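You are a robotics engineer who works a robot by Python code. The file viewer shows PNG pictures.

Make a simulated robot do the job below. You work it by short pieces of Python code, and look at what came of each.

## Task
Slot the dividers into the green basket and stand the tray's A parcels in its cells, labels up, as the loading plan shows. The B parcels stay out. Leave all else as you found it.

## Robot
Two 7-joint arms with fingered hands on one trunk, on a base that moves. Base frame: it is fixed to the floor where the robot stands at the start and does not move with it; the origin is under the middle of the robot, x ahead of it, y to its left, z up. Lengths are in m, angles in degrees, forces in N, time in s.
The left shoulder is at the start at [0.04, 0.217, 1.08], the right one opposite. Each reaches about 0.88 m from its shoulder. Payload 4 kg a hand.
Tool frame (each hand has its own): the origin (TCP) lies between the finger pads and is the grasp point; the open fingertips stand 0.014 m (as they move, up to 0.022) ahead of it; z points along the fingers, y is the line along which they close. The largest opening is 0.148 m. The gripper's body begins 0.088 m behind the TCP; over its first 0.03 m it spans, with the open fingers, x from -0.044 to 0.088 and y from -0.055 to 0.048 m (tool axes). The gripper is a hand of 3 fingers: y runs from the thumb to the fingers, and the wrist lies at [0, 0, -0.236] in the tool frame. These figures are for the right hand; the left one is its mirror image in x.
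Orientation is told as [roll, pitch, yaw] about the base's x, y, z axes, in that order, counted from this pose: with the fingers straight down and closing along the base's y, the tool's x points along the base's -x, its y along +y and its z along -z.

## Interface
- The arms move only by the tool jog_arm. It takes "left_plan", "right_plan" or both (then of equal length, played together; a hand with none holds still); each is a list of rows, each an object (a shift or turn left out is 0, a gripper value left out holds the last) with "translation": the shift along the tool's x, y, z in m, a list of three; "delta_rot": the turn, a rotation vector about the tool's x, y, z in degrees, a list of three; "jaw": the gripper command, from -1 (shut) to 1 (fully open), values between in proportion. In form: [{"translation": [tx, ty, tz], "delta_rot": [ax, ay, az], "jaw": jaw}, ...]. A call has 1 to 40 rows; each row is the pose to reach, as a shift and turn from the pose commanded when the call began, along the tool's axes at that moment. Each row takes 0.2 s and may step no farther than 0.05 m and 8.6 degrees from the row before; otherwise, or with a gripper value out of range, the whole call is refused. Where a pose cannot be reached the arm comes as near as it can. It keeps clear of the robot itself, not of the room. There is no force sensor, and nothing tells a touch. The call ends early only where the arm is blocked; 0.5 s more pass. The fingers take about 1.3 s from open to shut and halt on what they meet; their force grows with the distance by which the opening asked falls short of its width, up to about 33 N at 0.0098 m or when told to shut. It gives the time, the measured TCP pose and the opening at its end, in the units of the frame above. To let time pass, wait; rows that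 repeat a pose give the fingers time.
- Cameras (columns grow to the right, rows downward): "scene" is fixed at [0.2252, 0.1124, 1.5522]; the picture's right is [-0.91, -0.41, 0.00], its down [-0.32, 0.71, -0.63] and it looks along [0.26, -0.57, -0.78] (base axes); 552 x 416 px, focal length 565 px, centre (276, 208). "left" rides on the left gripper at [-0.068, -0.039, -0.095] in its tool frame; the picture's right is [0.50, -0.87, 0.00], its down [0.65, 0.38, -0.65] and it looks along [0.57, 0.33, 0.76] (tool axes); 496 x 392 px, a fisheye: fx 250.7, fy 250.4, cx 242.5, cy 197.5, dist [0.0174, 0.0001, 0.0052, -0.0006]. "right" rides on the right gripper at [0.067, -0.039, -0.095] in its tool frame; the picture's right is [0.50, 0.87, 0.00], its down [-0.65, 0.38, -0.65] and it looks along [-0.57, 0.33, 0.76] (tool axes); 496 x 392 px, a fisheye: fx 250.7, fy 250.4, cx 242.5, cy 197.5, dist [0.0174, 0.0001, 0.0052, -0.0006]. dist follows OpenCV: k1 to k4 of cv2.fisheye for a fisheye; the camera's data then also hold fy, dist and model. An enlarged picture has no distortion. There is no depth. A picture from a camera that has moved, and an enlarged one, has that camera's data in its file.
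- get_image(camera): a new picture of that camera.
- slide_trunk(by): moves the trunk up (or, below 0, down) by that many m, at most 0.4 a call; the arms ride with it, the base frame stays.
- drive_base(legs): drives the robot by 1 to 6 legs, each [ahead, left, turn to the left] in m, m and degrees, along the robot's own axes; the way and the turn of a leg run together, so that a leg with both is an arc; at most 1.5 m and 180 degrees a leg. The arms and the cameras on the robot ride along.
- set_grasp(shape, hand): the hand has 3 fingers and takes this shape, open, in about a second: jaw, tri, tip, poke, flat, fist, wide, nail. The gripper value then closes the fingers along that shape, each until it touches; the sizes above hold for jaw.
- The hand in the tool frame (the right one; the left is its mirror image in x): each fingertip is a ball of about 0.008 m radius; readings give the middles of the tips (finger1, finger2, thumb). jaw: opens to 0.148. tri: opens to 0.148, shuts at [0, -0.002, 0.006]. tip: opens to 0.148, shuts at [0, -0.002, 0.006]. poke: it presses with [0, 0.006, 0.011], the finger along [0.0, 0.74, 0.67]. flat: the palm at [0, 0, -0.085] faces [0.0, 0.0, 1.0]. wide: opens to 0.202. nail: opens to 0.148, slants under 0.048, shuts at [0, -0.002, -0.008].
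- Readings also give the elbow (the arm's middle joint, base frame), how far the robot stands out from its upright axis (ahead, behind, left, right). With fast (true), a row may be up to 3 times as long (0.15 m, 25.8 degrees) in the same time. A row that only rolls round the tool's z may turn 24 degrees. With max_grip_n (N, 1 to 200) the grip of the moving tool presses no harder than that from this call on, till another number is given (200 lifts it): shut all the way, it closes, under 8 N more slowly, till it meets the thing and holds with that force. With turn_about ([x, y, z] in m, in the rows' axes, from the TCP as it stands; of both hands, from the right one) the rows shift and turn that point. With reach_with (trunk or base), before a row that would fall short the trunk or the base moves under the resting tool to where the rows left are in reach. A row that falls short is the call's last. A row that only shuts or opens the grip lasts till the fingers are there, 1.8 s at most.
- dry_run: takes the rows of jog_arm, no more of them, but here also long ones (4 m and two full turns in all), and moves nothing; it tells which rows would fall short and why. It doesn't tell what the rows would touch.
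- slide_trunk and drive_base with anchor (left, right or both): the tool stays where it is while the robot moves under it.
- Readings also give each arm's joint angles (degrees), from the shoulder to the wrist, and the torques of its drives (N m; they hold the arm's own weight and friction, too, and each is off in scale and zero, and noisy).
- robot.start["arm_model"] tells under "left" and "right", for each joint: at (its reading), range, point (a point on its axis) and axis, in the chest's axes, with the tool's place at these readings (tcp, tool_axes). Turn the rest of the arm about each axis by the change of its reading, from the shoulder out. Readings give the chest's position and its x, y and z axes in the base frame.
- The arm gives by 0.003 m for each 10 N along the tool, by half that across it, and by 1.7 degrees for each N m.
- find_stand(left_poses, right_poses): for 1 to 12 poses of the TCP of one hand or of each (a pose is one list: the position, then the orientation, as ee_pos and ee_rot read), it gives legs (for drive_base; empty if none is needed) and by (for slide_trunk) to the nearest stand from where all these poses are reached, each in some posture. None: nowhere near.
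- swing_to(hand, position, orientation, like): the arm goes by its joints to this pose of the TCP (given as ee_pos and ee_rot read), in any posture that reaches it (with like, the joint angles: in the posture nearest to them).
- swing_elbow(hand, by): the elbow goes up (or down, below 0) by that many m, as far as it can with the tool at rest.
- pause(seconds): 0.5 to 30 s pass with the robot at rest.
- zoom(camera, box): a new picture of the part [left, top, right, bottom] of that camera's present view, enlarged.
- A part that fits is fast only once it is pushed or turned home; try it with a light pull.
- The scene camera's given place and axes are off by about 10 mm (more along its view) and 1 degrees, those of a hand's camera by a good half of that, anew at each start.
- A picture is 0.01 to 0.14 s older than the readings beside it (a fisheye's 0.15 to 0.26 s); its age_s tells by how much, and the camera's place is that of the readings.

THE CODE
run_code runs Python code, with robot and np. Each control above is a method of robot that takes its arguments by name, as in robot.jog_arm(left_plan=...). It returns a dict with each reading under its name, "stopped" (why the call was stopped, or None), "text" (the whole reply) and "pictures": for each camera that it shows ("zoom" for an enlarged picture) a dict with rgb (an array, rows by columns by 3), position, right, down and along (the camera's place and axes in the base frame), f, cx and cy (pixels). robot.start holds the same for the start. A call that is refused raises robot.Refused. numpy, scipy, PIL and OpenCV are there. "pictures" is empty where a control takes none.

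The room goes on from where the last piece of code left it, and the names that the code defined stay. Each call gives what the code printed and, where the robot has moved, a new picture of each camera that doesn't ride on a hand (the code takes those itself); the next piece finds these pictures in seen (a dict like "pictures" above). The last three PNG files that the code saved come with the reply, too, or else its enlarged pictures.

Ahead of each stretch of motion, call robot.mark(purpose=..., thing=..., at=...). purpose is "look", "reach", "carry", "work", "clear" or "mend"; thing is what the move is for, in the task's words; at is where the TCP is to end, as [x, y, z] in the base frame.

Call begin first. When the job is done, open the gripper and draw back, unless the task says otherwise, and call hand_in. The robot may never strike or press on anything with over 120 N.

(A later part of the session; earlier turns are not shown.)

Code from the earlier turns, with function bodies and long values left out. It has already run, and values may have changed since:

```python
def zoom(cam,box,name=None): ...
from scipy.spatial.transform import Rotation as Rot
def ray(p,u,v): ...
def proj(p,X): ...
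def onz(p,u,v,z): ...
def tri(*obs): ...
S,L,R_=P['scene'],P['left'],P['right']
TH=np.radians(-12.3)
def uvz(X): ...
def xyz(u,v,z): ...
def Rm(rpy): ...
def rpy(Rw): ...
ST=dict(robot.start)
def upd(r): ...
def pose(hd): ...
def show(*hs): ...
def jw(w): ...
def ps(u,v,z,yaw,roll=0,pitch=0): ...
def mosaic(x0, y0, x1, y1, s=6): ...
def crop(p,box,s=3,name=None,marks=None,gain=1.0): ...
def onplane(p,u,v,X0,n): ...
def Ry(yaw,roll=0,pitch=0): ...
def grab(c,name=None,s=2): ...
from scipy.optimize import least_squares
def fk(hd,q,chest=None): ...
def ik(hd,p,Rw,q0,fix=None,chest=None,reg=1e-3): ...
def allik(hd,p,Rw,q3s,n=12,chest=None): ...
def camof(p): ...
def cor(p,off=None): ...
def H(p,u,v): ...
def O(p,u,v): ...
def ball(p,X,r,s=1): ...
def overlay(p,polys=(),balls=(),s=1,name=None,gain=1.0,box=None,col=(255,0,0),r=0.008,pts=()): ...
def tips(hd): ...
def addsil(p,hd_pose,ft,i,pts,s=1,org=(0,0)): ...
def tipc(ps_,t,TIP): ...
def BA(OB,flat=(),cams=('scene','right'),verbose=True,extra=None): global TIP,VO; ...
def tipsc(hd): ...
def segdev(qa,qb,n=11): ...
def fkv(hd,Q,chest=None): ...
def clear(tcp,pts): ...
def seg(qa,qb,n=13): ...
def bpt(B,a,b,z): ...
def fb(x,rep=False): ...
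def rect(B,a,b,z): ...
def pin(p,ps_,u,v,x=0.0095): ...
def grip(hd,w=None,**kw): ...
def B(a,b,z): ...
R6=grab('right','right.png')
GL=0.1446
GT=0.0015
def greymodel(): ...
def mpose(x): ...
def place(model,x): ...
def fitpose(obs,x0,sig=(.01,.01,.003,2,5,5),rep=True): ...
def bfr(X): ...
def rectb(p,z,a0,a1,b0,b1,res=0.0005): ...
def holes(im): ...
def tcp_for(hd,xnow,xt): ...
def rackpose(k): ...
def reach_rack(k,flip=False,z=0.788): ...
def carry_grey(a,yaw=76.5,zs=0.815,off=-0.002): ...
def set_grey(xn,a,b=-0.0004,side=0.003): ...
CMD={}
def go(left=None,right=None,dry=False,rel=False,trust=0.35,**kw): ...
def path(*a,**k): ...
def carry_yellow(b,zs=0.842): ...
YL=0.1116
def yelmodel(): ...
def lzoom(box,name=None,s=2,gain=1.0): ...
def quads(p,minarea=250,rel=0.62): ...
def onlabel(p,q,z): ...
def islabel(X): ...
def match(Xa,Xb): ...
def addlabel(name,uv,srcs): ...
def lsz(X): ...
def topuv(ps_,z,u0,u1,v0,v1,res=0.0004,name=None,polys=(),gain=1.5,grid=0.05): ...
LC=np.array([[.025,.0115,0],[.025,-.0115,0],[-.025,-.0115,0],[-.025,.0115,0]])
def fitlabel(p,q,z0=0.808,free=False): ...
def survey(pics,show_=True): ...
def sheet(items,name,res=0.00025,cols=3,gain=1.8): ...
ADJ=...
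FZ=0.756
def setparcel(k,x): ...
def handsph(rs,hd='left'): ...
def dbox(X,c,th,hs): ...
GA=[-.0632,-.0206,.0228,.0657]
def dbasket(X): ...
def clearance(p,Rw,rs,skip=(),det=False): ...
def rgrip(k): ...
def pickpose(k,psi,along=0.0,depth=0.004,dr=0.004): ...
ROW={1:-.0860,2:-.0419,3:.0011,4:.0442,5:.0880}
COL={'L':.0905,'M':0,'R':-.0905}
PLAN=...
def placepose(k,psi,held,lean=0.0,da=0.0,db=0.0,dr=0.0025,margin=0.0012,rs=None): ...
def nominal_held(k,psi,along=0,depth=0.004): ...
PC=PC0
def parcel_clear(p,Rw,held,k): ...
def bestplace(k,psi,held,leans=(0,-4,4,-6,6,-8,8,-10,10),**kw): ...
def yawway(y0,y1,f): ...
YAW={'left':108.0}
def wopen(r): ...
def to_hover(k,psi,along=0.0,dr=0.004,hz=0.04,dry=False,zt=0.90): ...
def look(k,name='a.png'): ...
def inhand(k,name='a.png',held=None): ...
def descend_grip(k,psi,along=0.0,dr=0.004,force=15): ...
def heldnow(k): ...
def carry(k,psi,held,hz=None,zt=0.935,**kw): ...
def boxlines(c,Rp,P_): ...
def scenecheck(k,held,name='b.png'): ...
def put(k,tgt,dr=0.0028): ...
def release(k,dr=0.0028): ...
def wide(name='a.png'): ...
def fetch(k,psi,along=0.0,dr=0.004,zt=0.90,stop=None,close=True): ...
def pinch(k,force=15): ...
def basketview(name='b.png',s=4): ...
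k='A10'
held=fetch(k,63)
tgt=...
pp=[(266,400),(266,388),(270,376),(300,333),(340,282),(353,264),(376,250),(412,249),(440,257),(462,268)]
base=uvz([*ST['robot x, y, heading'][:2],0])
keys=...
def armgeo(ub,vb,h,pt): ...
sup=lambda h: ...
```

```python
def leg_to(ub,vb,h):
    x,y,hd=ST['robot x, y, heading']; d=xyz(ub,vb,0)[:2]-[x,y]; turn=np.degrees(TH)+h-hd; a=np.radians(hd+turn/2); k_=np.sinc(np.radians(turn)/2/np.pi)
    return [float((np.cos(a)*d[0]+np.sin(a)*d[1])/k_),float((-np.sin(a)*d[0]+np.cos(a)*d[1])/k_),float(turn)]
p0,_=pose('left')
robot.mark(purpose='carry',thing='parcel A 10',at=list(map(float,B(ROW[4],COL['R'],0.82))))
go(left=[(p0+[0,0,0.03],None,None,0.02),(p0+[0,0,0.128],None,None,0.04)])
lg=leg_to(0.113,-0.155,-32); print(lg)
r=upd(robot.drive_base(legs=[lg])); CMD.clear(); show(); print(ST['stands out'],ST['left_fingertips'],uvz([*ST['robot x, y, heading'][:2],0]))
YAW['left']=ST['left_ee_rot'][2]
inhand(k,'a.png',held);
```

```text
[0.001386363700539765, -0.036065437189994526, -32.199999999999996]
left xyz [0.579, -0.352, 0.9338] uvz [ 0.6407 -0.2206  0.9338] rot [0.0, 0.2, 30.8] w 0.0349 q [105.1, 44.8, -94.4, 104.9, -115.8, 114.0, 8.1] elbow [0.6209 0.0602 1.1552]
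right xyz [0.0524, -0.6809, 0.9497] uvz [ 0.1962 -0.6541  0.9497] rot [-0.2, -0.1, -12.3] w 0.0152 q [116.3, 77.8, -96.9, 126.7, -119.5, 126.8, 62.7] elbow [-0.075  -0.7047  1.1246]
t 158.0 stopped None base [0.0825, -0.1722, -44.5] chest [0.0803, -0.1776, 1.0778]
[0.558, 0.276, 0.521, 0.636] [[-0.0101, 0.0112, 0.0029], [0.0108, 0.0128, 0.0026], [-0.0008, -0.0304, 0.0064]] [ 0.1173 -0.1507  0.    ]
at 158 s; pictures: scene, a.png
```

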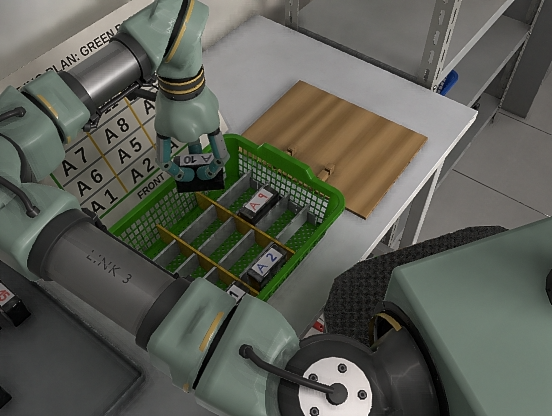

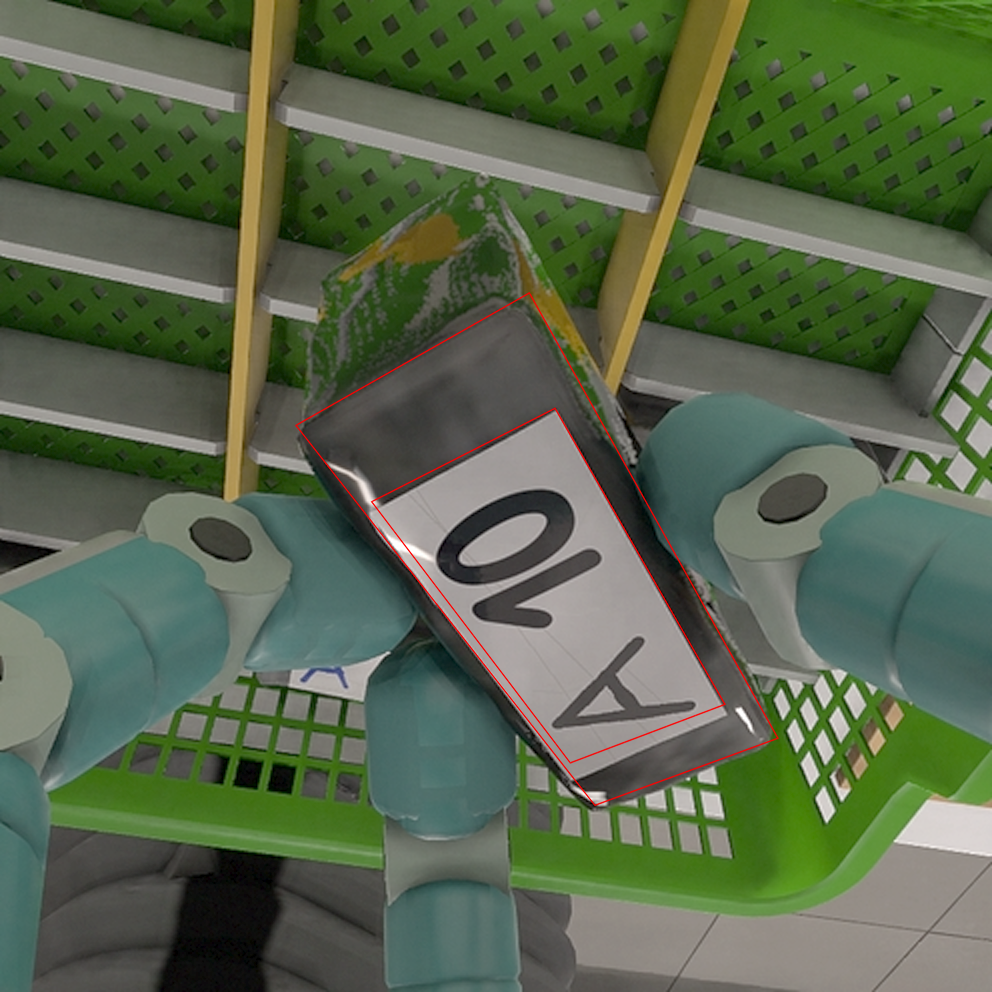

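```python
def carry(k,psi,held,hz=None,zt=0.935,tgt=None,**kw):
    p,Rw=tgt or bestplace(k,psi,held,**kw); p0,R0_=pose('left'); y0=YAW['left']
    up=p0.copy(); up[2]=max(zt,p0[2]); ov=p.copy(); ov[2]=zt; mid=(up+ov)/2
    if uvz(up)[0]>0.74: mid=xyz(0.70,0.03+0.25*(uvz(up)[1]-0.05),zt)
    f=np.linalg.norm(mid-up)/(np.linalg.norm(mid-up)+np.linalg.norm(ov-mid))
    hz=hz if hz is not None else max(0.868-p[2],0.04)
    Rm_=Ry(yawway(y0,psi,f))
    wp=[(p0+[0,0,0.03],None,None,0.02),(p0+[0,0,0.075],None,None,0.04),(up,None)] if p0[2]<0.85 else []
    if abs(psi-y0)>200: wp+=[((up+mid)/2,Ry(yawway(y0,psi,f/2))),(mid,Rm_),((mid+ov)/2,Ry(yawway(y0,psi,(1+f)/2)))]
    else: wp+=[(mid,Rm_)]
    wp+=[(ov+np.r_[Rw[:2,2],0]*-0.07,Rw),(p-Rw[:,2]*(hz+0.012),None,None,0.035),(p-Rw[:,2]*hz,None,None,0.012)]
    kw=dict(wmax=8.0) if abs(psi-y0)<110 else dict(wmax=13,fast=True)
    if not go(left=wp+[(p,None)],dry=True,wmax=kw['wmax']): return None
    robot.mark(purpose='carry',thing='parcel '+k[0]+' '+k[1:],at=list(map(float,p)))
    go(left=wp,**kw); YAW['left']=psi; show('left'); print(ST['left_fingertips']); PC[k]['where']='hand'; PC[k]['c']=np.array([0,0,5.]); return p,Rw
def gridlines():
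    return [[B(a+s_,-GL,.796),B(a+s_,GL,.796)] for a in GA for s_ in(-GT,GT)]+[[B(-YL,b+s_,.796),B(YL,b+s_,.796)] for b in(.047,-.047) for s_ in(-GT,GT)]
def inhand(k,name='a.png',held=None):
    p,Rw=pose('left'); pic=lzoom([110,30,380,290]); ph,Rh=held; c=p+Rw@ph; Rp=Rw@Rh; P_=PC[k]
    a=ADJ.get(k,(0,0,0)); lab=[c+Rp@(Rot.from_euler('z',-a[2],degrees=True).as_matrix()@(x-[a[0],a[1],0])) for x in LC[[0,1,2,3,0]]]
    bot=[c+Rp@np.array([x*P_['L']/2,y*P_['W']/2,-P_['H']]) for x,y in[(1,1),(1,-1),(-1,-1),(-1,1),(1,1)]]
    polys=[lab,bot]
    if P_['where']=='hand':
        for l in gridlines():
            D=np.linspace(l[0],l[1],12); D=D[(D-pic['position'])@pic['along']>0.02]
            if len(D)>1: polys.append(D)
    overlay(pic,s=2,name=name,gain=1.5,polys=polys); return pic
tgt=carry(k,-102.3,held)
if tgt: inhand(k,'a.png',held); scenecheck(k,held);
```

```text
A10 place lean 8 da 0 drop 0.008 parcel clear 0.0039 [('A9', 0.0013), ('grey', 0.0078), ('basket', 0.0106)]
every row is in reach
left xyz [0.572, -0.4423, 0.8683] uvz [ 0.6531 -0.3103  0.8683] rot [-7.9, 0.1, -101.9] w 0.0349 q [101.6, 29.9, -105.4, 83.2, -101.5, 99.3, -127.6] elbow [ 0.6231 -0.0356  1.138 ]
t 161.3 stopped None base [0.0825, -0.1722, -44.5] chest [0.0812, -0.1793, 1.0788]
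[[-0.0101, 0.0112, 0.0029], [0.0083, 0.0114, 0.0025], [-0.0008, -0.0304, 0.0064]]
at 161 s; pictures: scene, a.png, b.png
```

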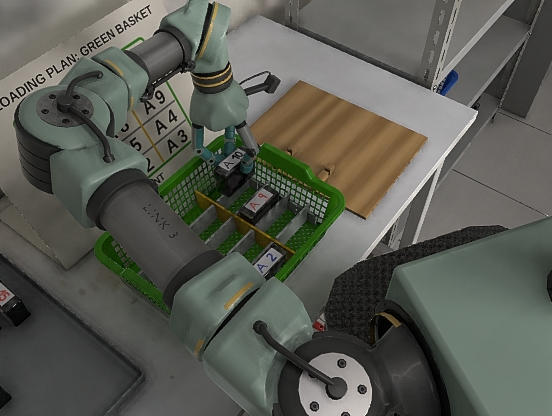

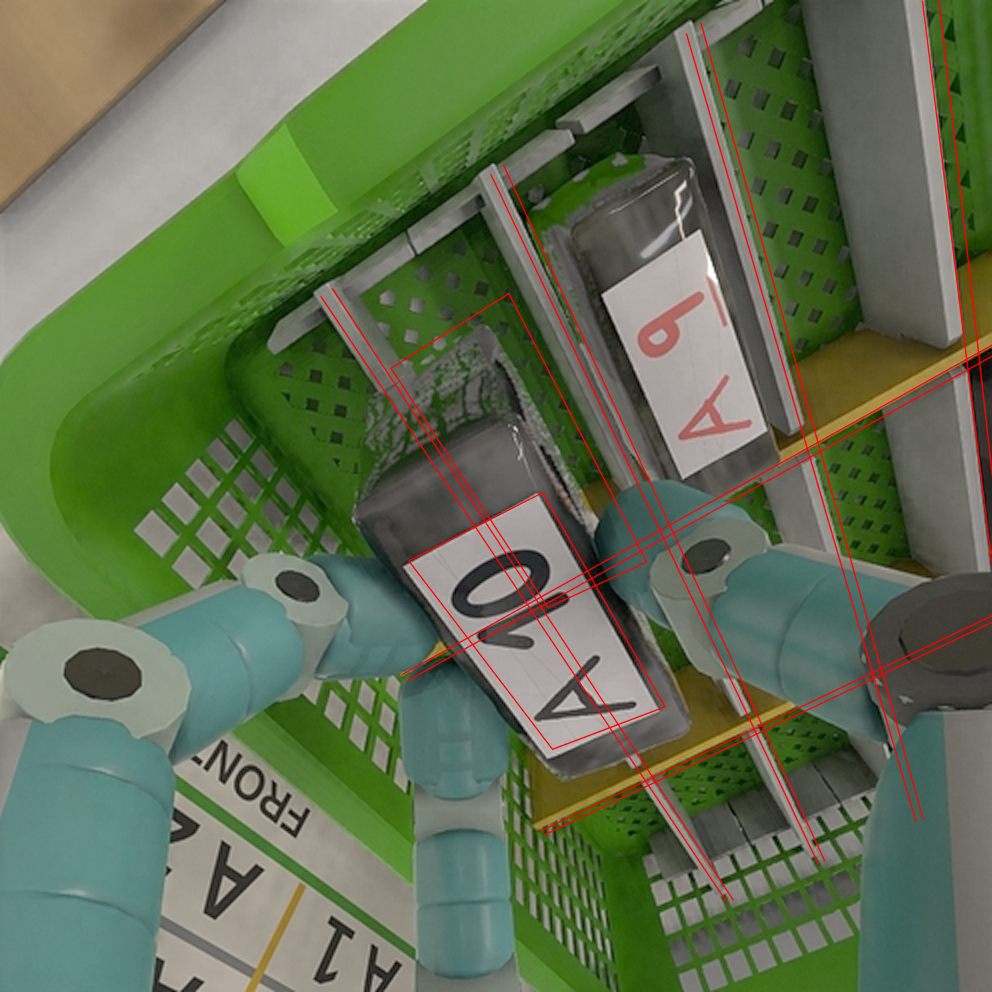

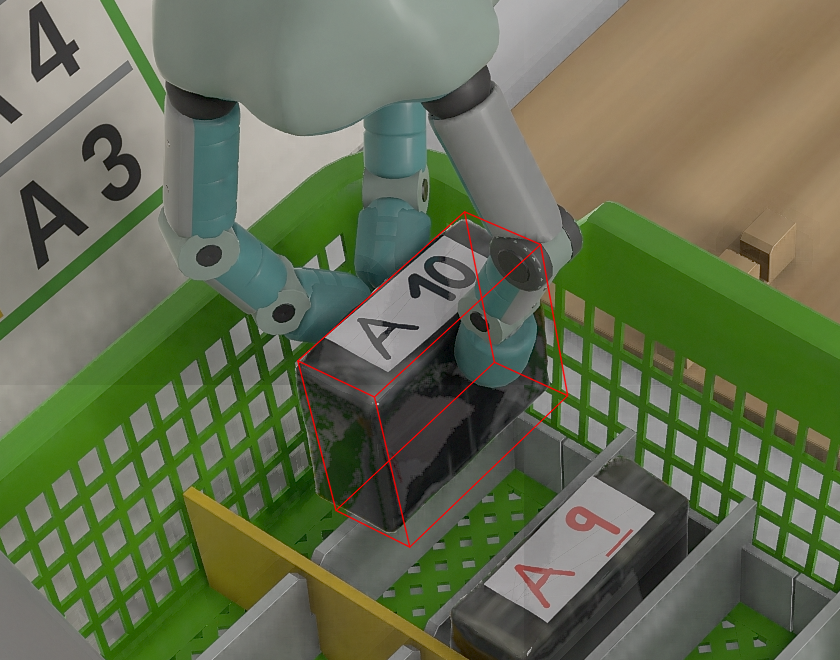

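```python
def fitheld(k,held,obs,pic=None):
    """obs: (picture,u,v,point in parcel frame). Adds the label corners if found."""
    p,Rw=pose('left'); a=ADJ.get(k,(0,0,0)); lab=np.array([Rot.from_euler('z',-a[2],degrees=True).as_matrix()@(x-[a[0],a[1],0]) for x in LC]); obs=[(cor(q),u,v,np.array(m),0.0012) for q,u,v,m in obs]
    if pic is not None:
        pr=proj(cor(pic),lab@(Rw@held[1]).T+p+Rw@held[0])
        for q in quads(pic):
            d=np.linalg.norm(pr[:,None]-q[None],axis=2)
            if d.min(1).max()<22: obs+=[(cor(pic),*q[d[i].argmin()],lab[i],0.0004) for i in range(4)]; print('label found'); break
    def hx(x): return held[0]+x[:3],Rot.from_rotvec(np.radians(x[3:])).as_matrix()@held[1]
    def f(x):
        ph,Rh=hx(x); r=[]
        for q,u,v,m,sg in obs:
            X=p+Rw@(ph+Rh@m); r+=list((proj(q,X)[0]-[u,v])*np.linalg.norm(X-q['position'])/q['f']/sg)
        return np.r_[r,x/np.array([.003,.003,.003,6,3,3])]
    s=least_squares(f,np.zeros(6),x_scale=[.001]*3+[1]*3); print('held change',s.x,'rms',round(float(np.sqrt(np.mean(s.fun**2))),2)); return hx(s.x)
pic=inhand(k,'a.png',held); M=scenecheck(k,held)
print('label only'); fitheld(k,held,[],pic)
p,Rw=pose('left'); P_=PC[k]; cs={(x,y):np.array([x*(P_['L']/2-.001),y*(P_['W']/2-.001),-P_['H']+.001]) for x in(1,-1) for y in(1,-1)}
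def nearest(q,u,v): return min(cs.values(),key=lambda m:np.linalg.norm(proj(cor(q),p+Rw@(held[0]+held[1]@m))[0]-[u,v]))
ob=[(M,391,533,nearest(M,409,546)),(M,316,492,nearest(M,336,510)),(M,548,390,nearest(M,567,396)),(pic,486/2,324/2,nearest(pic,255,147))]
held2=fitheld(k,held,ob,pic)
inhand(k,'a.png',held2); overlay(M,polys=boxlines(p+Rw@held2[0],Rw@held2[1],P_),name='b.png',gain=1.5);
t2=bestplace(k,-102.3,held2,leans=(0,2,4,-2)); print(rpy(t2[1]),bfr(t2[0]),bfr(p))
```

```text
label only
label found
held change [-0.0003  0.0009 -0.0011 -4.2142  0.6108  0.4527] rms 0.25
label found
held change [-0.0002  0.0009 -0.0008 -5.06    0.9482  0.5568] rms 0.4
A10 place lean 0 da 0 drop 0.015 parcel clear 0.0059 [('A9', 0.0013), ('grey', 0.0118), ('basket', 0.0149)]
[  -5.064    -0.8223 -101.5467] [ 0.0518 -0.0918  0.824 ] [ 0.063  -0.0936  0.8683]
at 161 s; pictures: a.png, b.png
```

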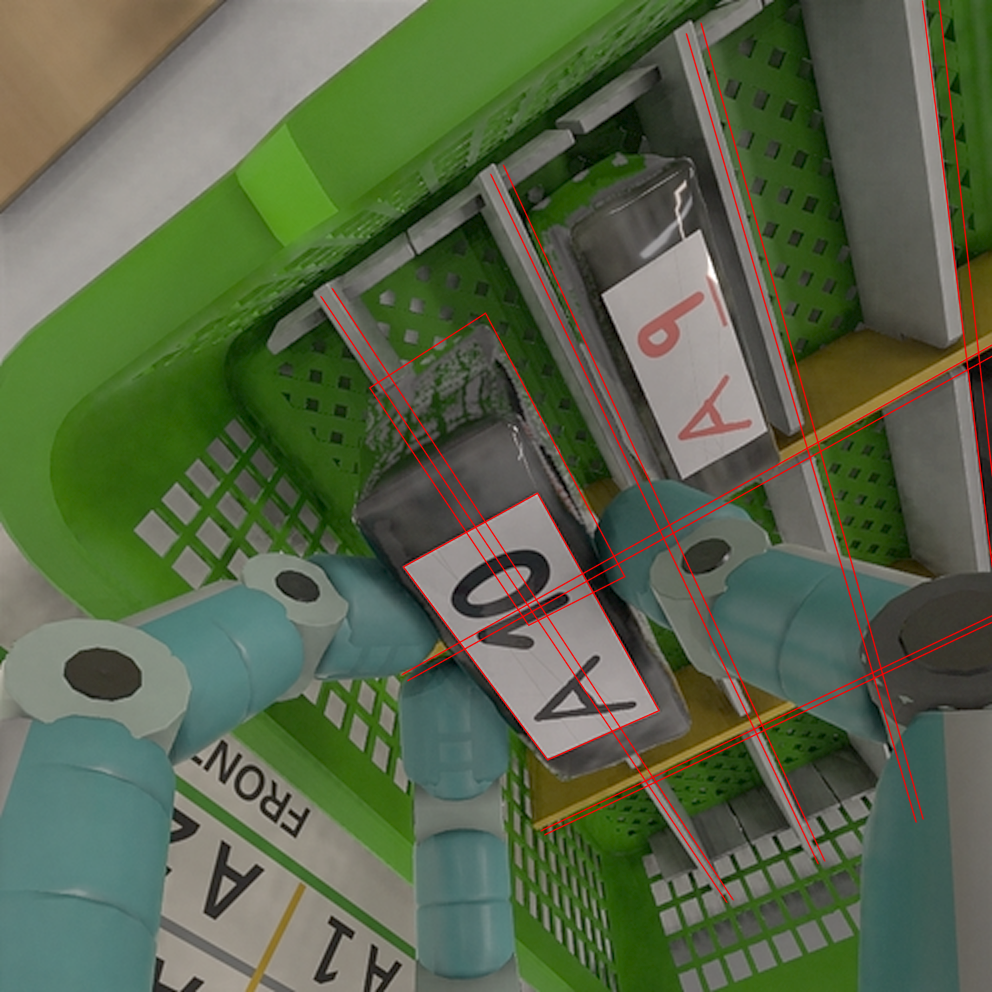

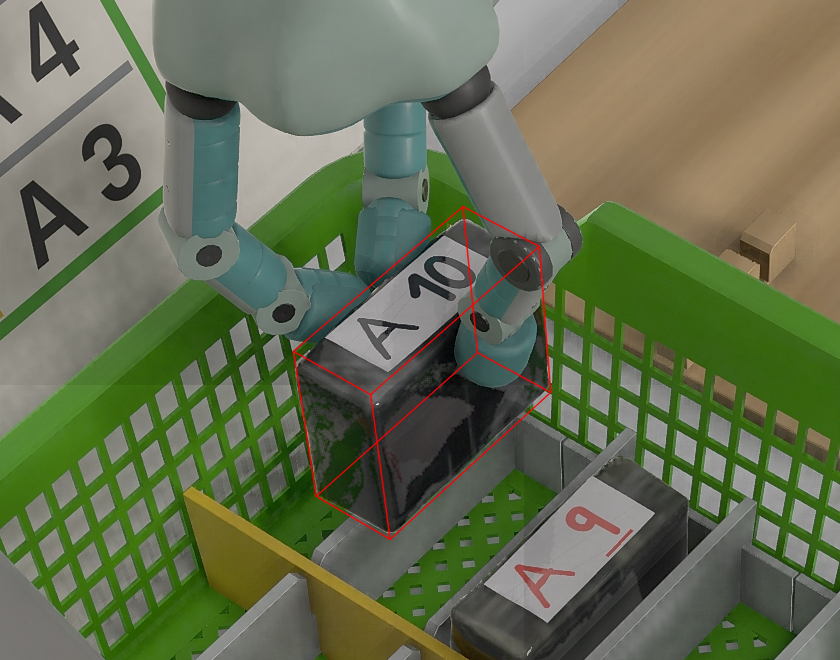

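```python
def update_basket(pics,verbose=True):
    for p in pics:
        for q in quads(p):
            X=onlabel(p,q,0.812)
            if not islabel(X)[0]: continue
            if camof(p)=='scene':
                ks=[k for k in PC if PC[k]['where']=='basket']; k=min(ks,key=lambda k:np.linalg.norm(PC[k]['c']-X.mean(0)))
                X=onlabel(p,q,FZ+PC[k]['H']); c=X.mean(0); e=0
            else:
                x,e=fitlabel(p,q,0.812); c=x[:3]; ks=[k for k in PC if PC[k]['where']=='basket']; k=min(ks,key=lambda k:np.linalg.norm(PC[k]['c']-c))
            if e<0.6 and np.linalg.norm((PC[k]['c']-c)[:2])<0.014 and abs(c[2]-PC[k]['c'][2])<0.008:
                PC[k]['c']=np.r_[c[:2],PC[k]['c'][2]]
                if verbose: print('seen',k,bfr(c),'cell',ROW[int(PLAN[k][0])],COL[PLAN[k][1]],'H',round(PC[k]['H'],4))
def put(k,psi,held,leans=(0,-3,3,-6,6,-8,8,-10,10),pic=None,**kw):
    pic=pic or lzoom([110,30,380,290]); update_basket([pic]); h2=fitheld(k,held,[],pic)
    p,Rw=bestplace(k,psi,h2,leans=leans,**kw); p0,_=pose('left'); ax=(Rw@h2[1])[:,2]
    hz=min((p0[2]-p[2])-0.004,0.046)
    ent=p+np.array([ax[0],ax[1],0])*hz*0.5+[0,0,hz]
    go(left=[(ent,Rw,None,0.008),(p,None,None,0.014)]); print('place error',bfr(pose('left')[0])-bfr(p),ST['left_fingertips'])
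    return h2
h2=put(k,-102.3,held,pic=pic); inhand(k,'a.png',h2); scenecheck(k,h2);
```

```text
seen A9 [ 0.0036 -0.0901  0.8056] cell 0.0011 -0.0905 H 0.0556
label found
held change [-0.0003  0.0009 -0.0011 -4.2142  0.6108  0.4527] rms 0.25
A10 place lean 0 da 0 drop 0.016 parcel clear 0.0059 [('A9', 0.0015), ('grey', 0.0131), ('basket', 0.0153)]
place error [0.0002 0.0022 0.0005] [[-0.0101, 0.0112, 0.0029], [0.0083, 0.0114, 0.0025], [-0.0008, -0.0304, 0.0064]]
at 163 s; pictures: scene, a.png, b.png
```

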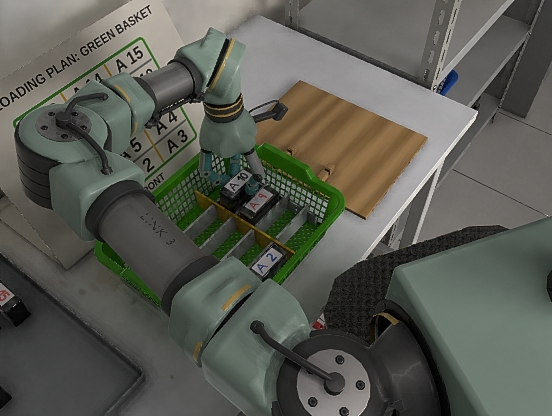

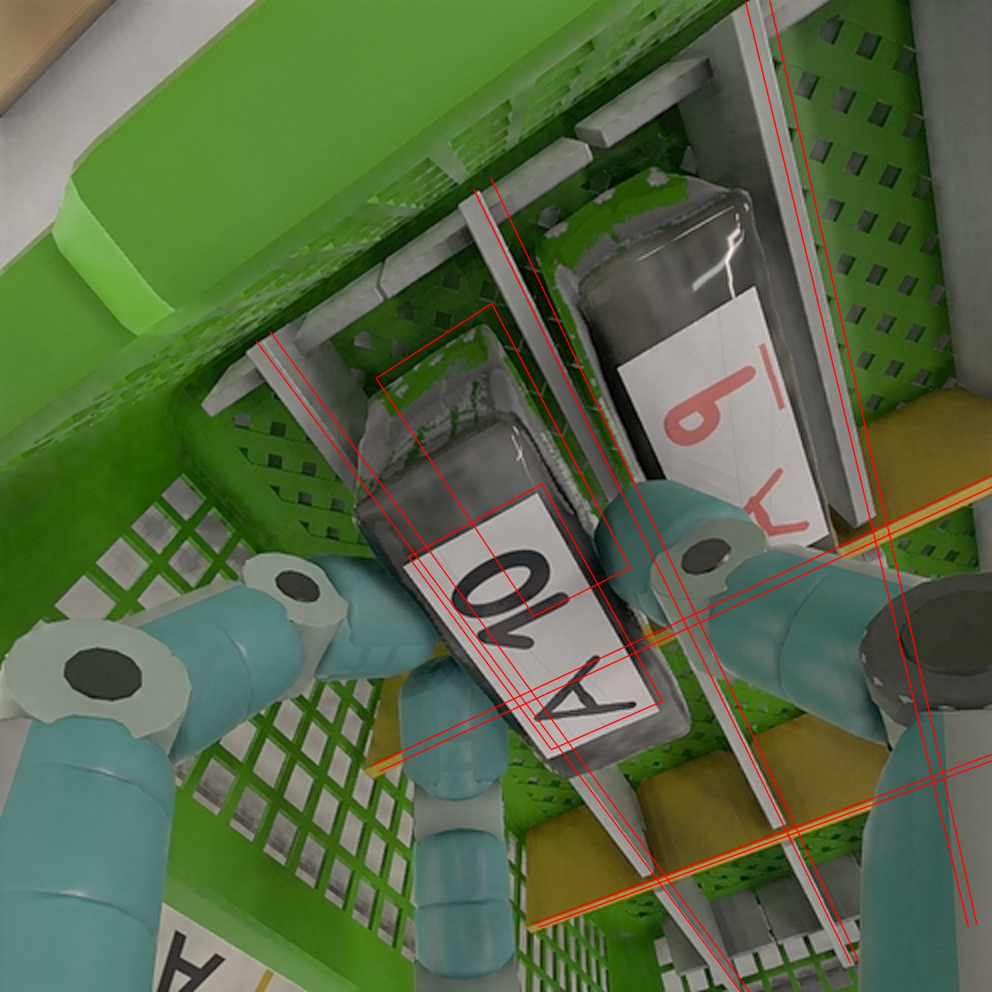

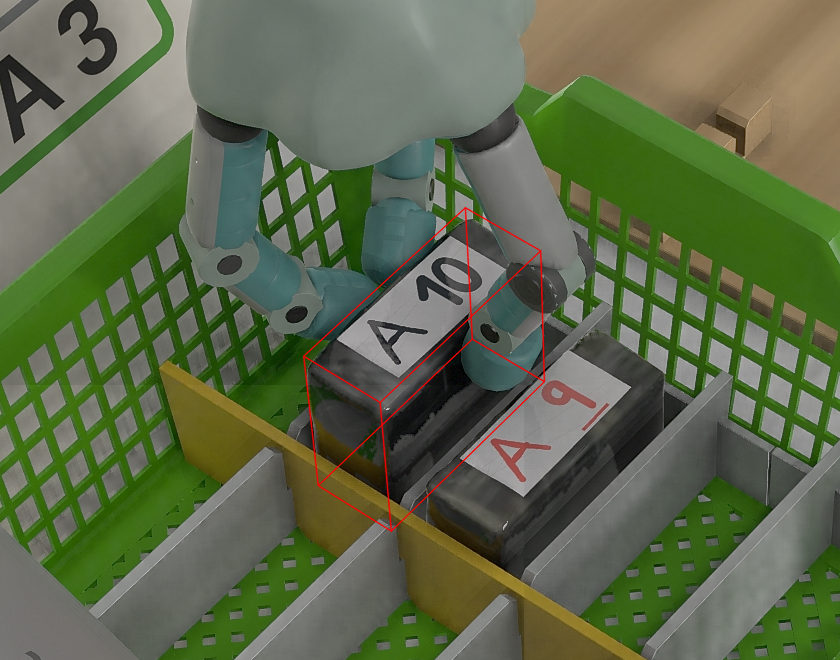

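```python
release(k); pw=wide('c.png'); update_basket([pw,lzoom([110,30,380,290])])
def pinch(k,force=9):
    grip('left',None,max_grip_n=force); print('width',ST['left_gripper_width'],ST['left_fingertips'])
    return heldnow(k)
k='A14'; held=fetch(k,-12)
if held is not None and abs(ST['left_gripper_width']-0.039)<0.005:
    tgt=carry(k,-102.3,held)
    if tgt: pic=inhand(k,'a.png',held); fitheld(k,held,[],pic); scenecheck(k,held);
```

```text
open 0.0488 [[-0.0292, 0.0173, 0.0059], [0.0281, 0.0158, 0.0058], [-0.0003, -0.0324, 0.0057]]
seen A10 [ 0.0457 -0.0917  0.8122] cell 0.0442 -0.0905 H 0.0583
seen A10 [ 0.0457 -0.0917  0.8122] cell 0.0442 -0.0905 H 0.0583
A14 pick clearance [('A4', 0.0195), ('A3', 0.0221), ('A5', 0.0337)]
every row is in reach
left xyz [0.733, 0.0285, 0.7995] uvz [0.7101 0.184  0.7995] rot [0.1, -0.1, -11.9] w 0.0496 q [112.1, 94.9, -117.5, 96.1, -124.3, 102.0, -87.1] elbow [0.458  0.3148 1.0649]
t 169.0 stopped None base [0.0825, -0.1722, -44.5] chest [0.08, -0.1769, 1.0786]
pick error uvz [ 0.0021  0.0001 -0.0028]
width 0.0397 [[-0.0198, 0.0147, 0.0058], [0.0224, 0.0138, 0.0045], [0.0002, -0.0302, 0.0065]]
held [ 0.0011 -0.0087 -0.0067] from tips y -0.0086 gap 0.0283
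A14 place lean -8 da -0.0015 drop 0.013 parcel clear 0.0041 [('basket', 0.0012), ('grey', 0.0039), ('yellow', 0.0146)]
every row is in reach
left xyz [0.6097, -0.3566, 0.8692] uvz [ 0.6717 -0.2185  0.8692] rot [8.3, -0.1, -102.3] w 0.0377 q [103.1, 45.2, -103.4, 107.7, -122.1, 100.7, -116.8] elbow [0.6242 0.0608 1.1345]
t 174.5 stopped None base [0.0825, -0.1722, -44.5] chest [0.0802, -0.1786, 1.0769]
[[-0.0148, 0.0131, 0.0038], [0.0162, 0.0133, 0.0038], [0.0002, -0.0302, 0.0065]]
label found
held change [ 0.0017  0.0027 -0.0004 -2.1731 -1.0464  0.3487] rms 0.37
at 175 s; pictures: scene, c.png, a.png, b.png
```

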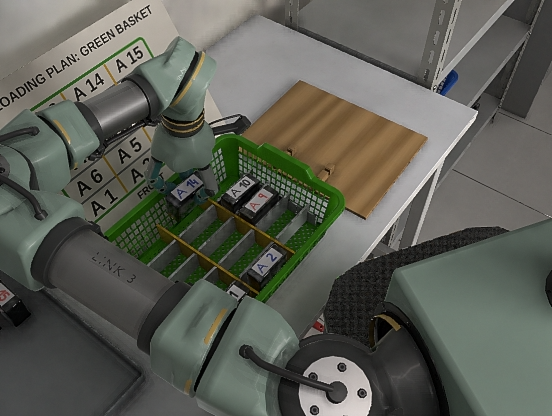

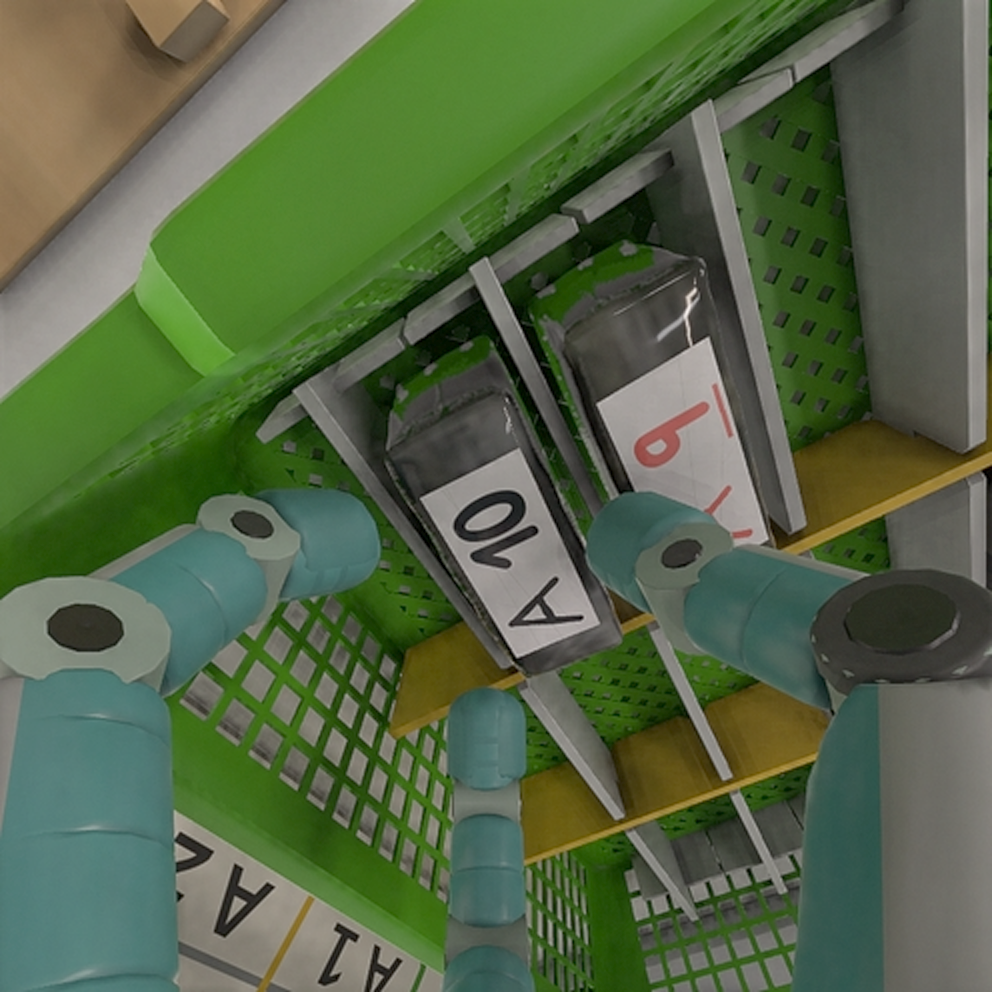

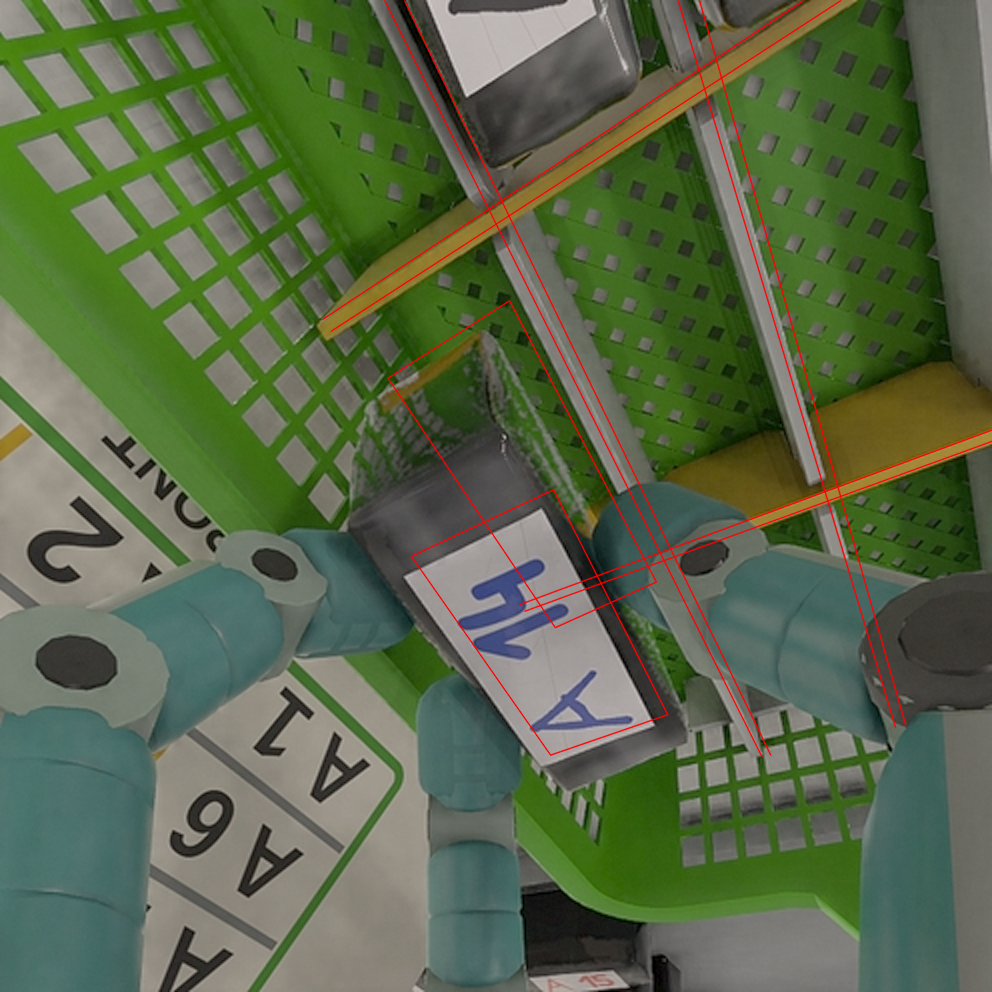

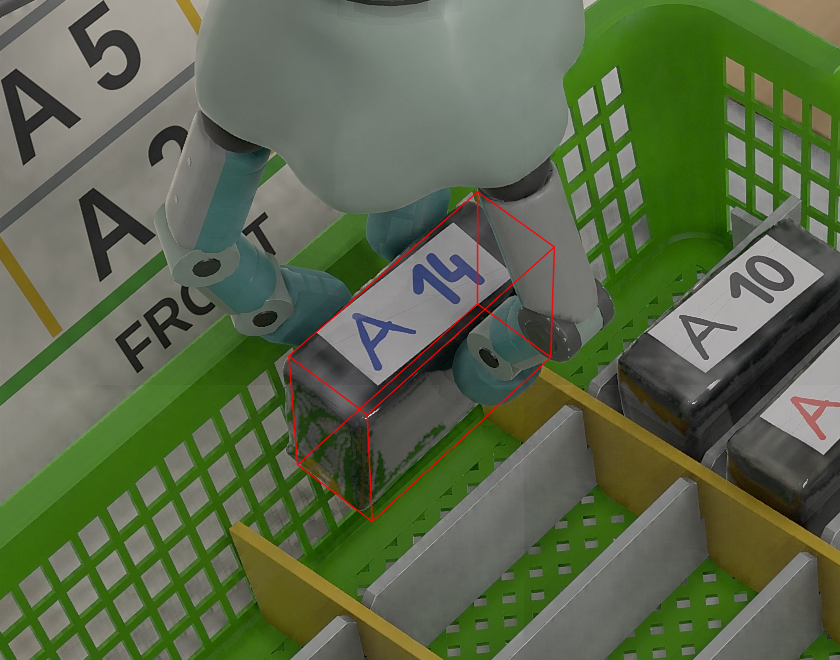

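```python
import inspect
show()
print(held)
for kk,v in PC.items(): print(kk,{a:(np.round(b,4) if not isinstance(b,str) else b) for a,b in v.items()})
```

```text
left xyz [0.6097, -0.3566, 0.8692] uvz [ 0.6717 -0.2185  0.8692] rot [8.3, -0.1, -102.3] w 0.0377 q [103.1, 45.2, -103.4, 107.7, -122.1, 100.7, -116.8] elbow [0.6242 0.0608 1.1345]
right xyz [0.0504, -0.682, 0.9503] uvz [ 0.1945 -0.6556  0.9503] rot [-0.1, -0.1, -12.3] w 0.0152 q [116.7, 77.7, -96.8, 126.5, -119.5, 127.4, 62.4] elbow [-0.0736 -0.7088  1.122 ]
t 174.5 stopped None base [0.0825, -0.1722, -44.5] chest [0.0802, -0.1786, 1.0769]
(array([ 0.0011, -0.0086, -0.0067]), array([[-1.    ,  0.0009, -0.0017],
       [ 0.0009,  1.    ,  0.0017],
       [ 0.0017,  0.0017, -1.    ]]))
A10 {'c': array([ 0.5555, -0.4368,  0.8143]), 'th': np.float64(77.7), 'L': np.float64(0.072), 'W': np.float64(0.028), 'H': np.float64(0.0583), 'where': 'basket'}
A2 {'c': array([ 0.4464, -0.319 ,  0.8093]), 'th': np.float64(77.7), 'L': np.float64(0.071), 'W': np.float64(0.028), 'H': np.float64(0.0533), 'where': 'basket'}
A15 {'c': array([ 0.7922, -0.0961,  0.8083]), 'th': np.float64(-14.0653), 'L': np.float64(0.0745), 'W': np.float64(0.029), 'H': np.float64(0.0543), 'where': 'tray'}
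A1 {'c': array([ 0.4657, -0.2306,  0.8098]), 'th': np.float64(77.7), 'L': np.float64(0.072), 'W': np.float64(0.028), 'H': np.float64(0.0538), 'where': 'basket'}
A8 {'c': array([ 0.9062, -0.1348,  0.811 ]), 'th': np.float64(-13.1257), 'L': np.float64(0.074), 'W': np.float64(0.0275), 'H': np.float64(0.057), 'where': 'tray'}
A12 {'c': array([ 0.8183, -0.0569,  0.8156]), 'th': np.float64(-12.1354), 'L': np.float64(0.074), 'W': np.float64(0.028), 'H': np.float64(0.0616), 'where': 'tray'}
B4 {'c': array([ 0.9196, -0.0784,  0.8085]), 'th': np.float64(-16.2429), 'L': np.float64(0.074), 'W': np.float64(0.028), 'H': np.float64(0.0545), 'where': 'tray'}
A3 {'c': array([ 0.8301, -0.0016,  0.8148]), 'th': np.float64(-10.9515), 'L': np.float64(0.074), 'W': np.float64(0.0285), 'H': np.float64(0.0608), 'where': 'tray'}
A13 {'c': array([ 0.9311, -0.0233,  0.8119]), 'th': np.float64(-8.2479), 'L': np.float64(0.074), 'W': np.float64(0.028), 'H': np.float64(0.0579), 'where': 'tray'}
A9 {'c': array([ 0.5147, -0.4261,  0.8116]), 'th': np.float64(77.7), 'L': np.float64(0.074), 'W': np.float64(0.029), 'H': np.float64(0.0556), 'where': 'basket'}
A4 {'c': array([0.8295, 0.0585, 0.8121]), 'th': np.float64(-30.7474), 'L': np.float64(0.076), 'W': np.float64(0.0295), 'H': np.float64(0.0581), 'where': 'tray'}
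A14 {'c': array([0., 0., 5.]), 'th': np.float64(-11.9496), 'L': np.float64(0.073), 'W': np.float64(0.0275), 'H': np.float64(0.0523), 'where': 'hand'}
B12 {'c': array([0.9439, 0.0321, 0.8067]), 'th': np.float64(-11.082), 'L': np.float64(0.073), 'W': np.float64(0.0285), 'H': np.float64(0.0527), 'where': 'tray'}
A5 {'c': array([0.6241, 0.0904, 0.8118]), 'th': np.float64(-61.8741), 'L': np.float64(0.075), 'W': np.float64(0.029), 'H': np.float64(0.0578), 'where': 'tray'}
A7 {'c': array([0.9505, 0.0732, 0.8109]), 'th': np.float64(-10.1439), 'L': np.float64(0.075), 'W': np.float64(0.028), 'H': np.float64(0.0569), 'where': 'tray'}
A6 {'c': array([0.6494, 0.1571, 0.81  ]), 'th': np.float64(-12.3), 'L': np.float64(0.074), 'W': np.float64(0.028), 'H': np.float64(0.056), 'where': 'tray'}
B7 {'c': array([0.7539, 0.1343, 0.81  ]), 'th': np.float64(-12.3), 'L': np.float64(0.074), 'W': np.float64(0.028), 'H': np.float64(0.056), 'where': 'tray'}
A11 {'c': array([0.8545, 0.1123, 0.81  ]), 'th': np.float64(-12.3), 'L': np.float64(0.074), 'W': np.float64(0.028), 'H': np.float64(0.056), 'where': 'tray'}
at 175 s; pictures: none, as the robot has not moved
```

```python
h2=put(k,-102.3,held,leans=(0,-3,3,-6,6,-8,8,-10,10,-12))
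pic=inhand(k,'a.png',h2); M=scenecheck(k,h2); show('left')
```

```text
label found
held change [ 0.0017  0.0026 -0.0004 -1.5023 -1.2247 -0.3924] rms 0.75
A14 place lean -8 da 0 drop 0.0105 parcel clear 0.0055 [('basket', 0.0018), ('grey', 0.0024), ('yellow', 0.01)]
place error [0.0006 0.0004 0.0011] [[-0.0148, 0.0131, 0.0038], [0.0162, 0.0133, 0.0038], [0.0002, -0.0302, 0.0065]]
left xyz [0.6179, -0.3589, 0.815] uvz [ 0.6802 -0.219   0.815 ] rot [6.6, 1.3, -102.9] w 0.0377 q [97.0, 44.1, -105.0, 103.9, -123.4, 96.1, -117.1] elbow [0.6262 0.0535 1.1037]
t 176.9 stopped None base [0.0825, -0.1722, -44.5] chest [0.0802, -0.1787, 1.0769]
at 177 s; pictures: scene, a.png, b.png
```

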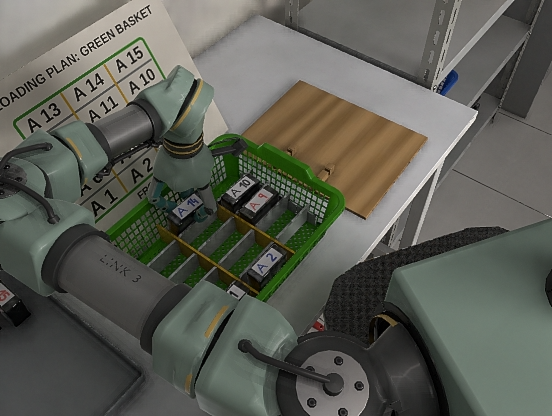

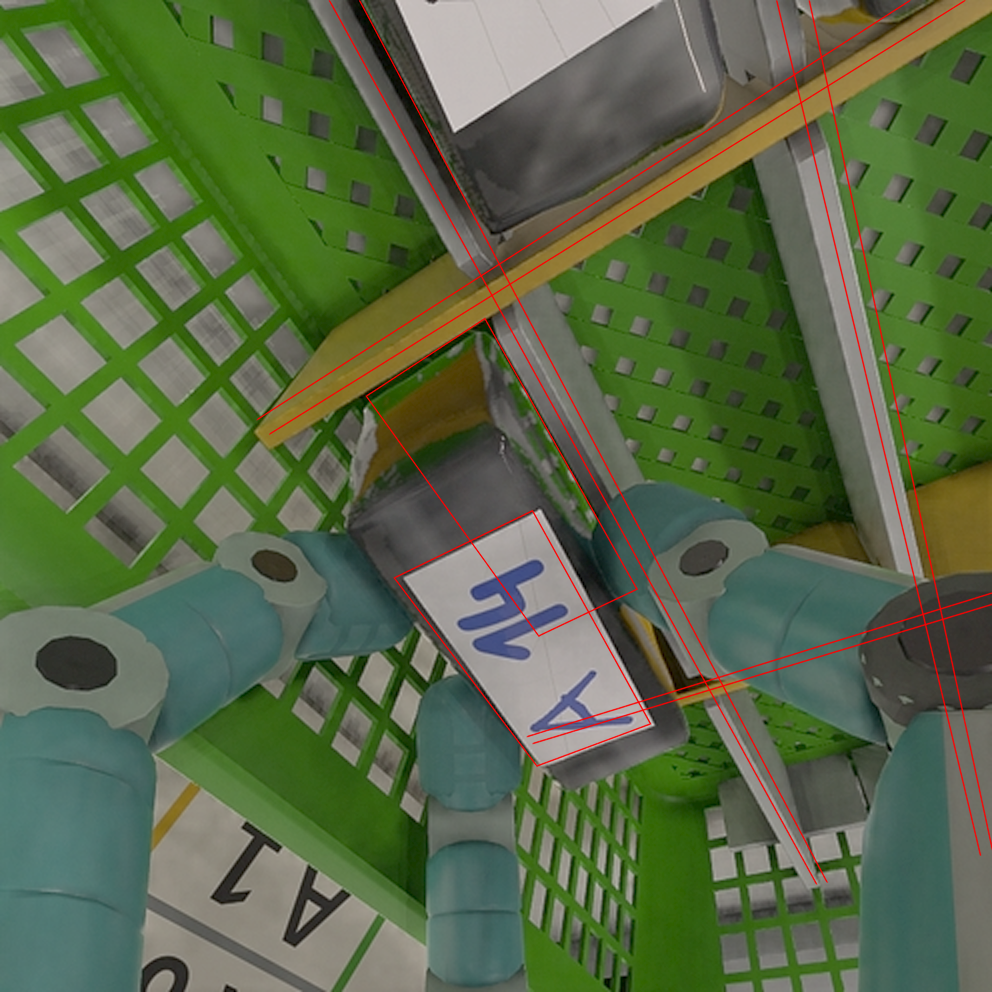

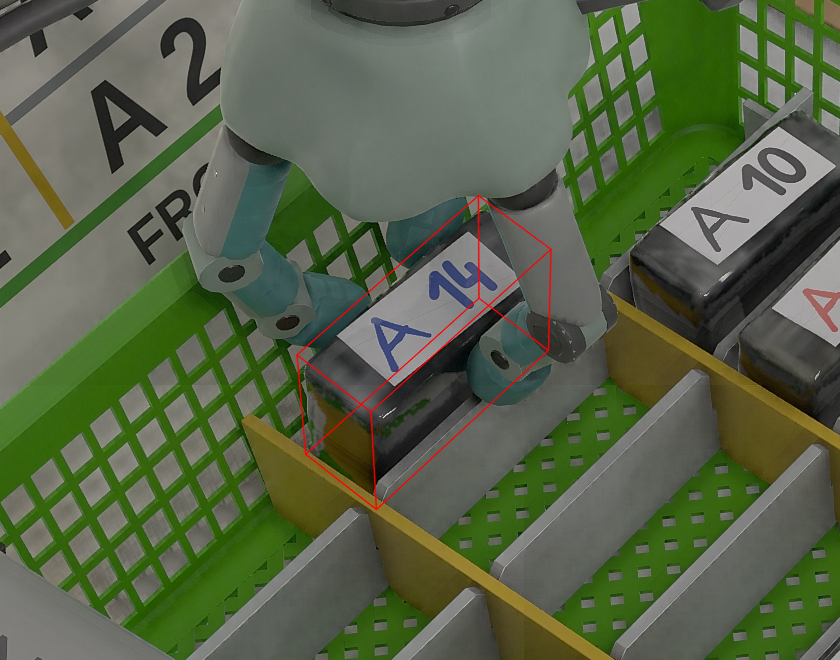

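```python
release(k); pic=wide(); update_basket([pic]); M=scenecheck(k,h2)
```

```text
open 0.0477 [[-0.0235, 0.0162, 0.0046], [0.0224, 0.0162, 0.0047], [0.0005, -0.0323, 0.0058]]
at 178 s; pictures: scene, a.png, b.png
```

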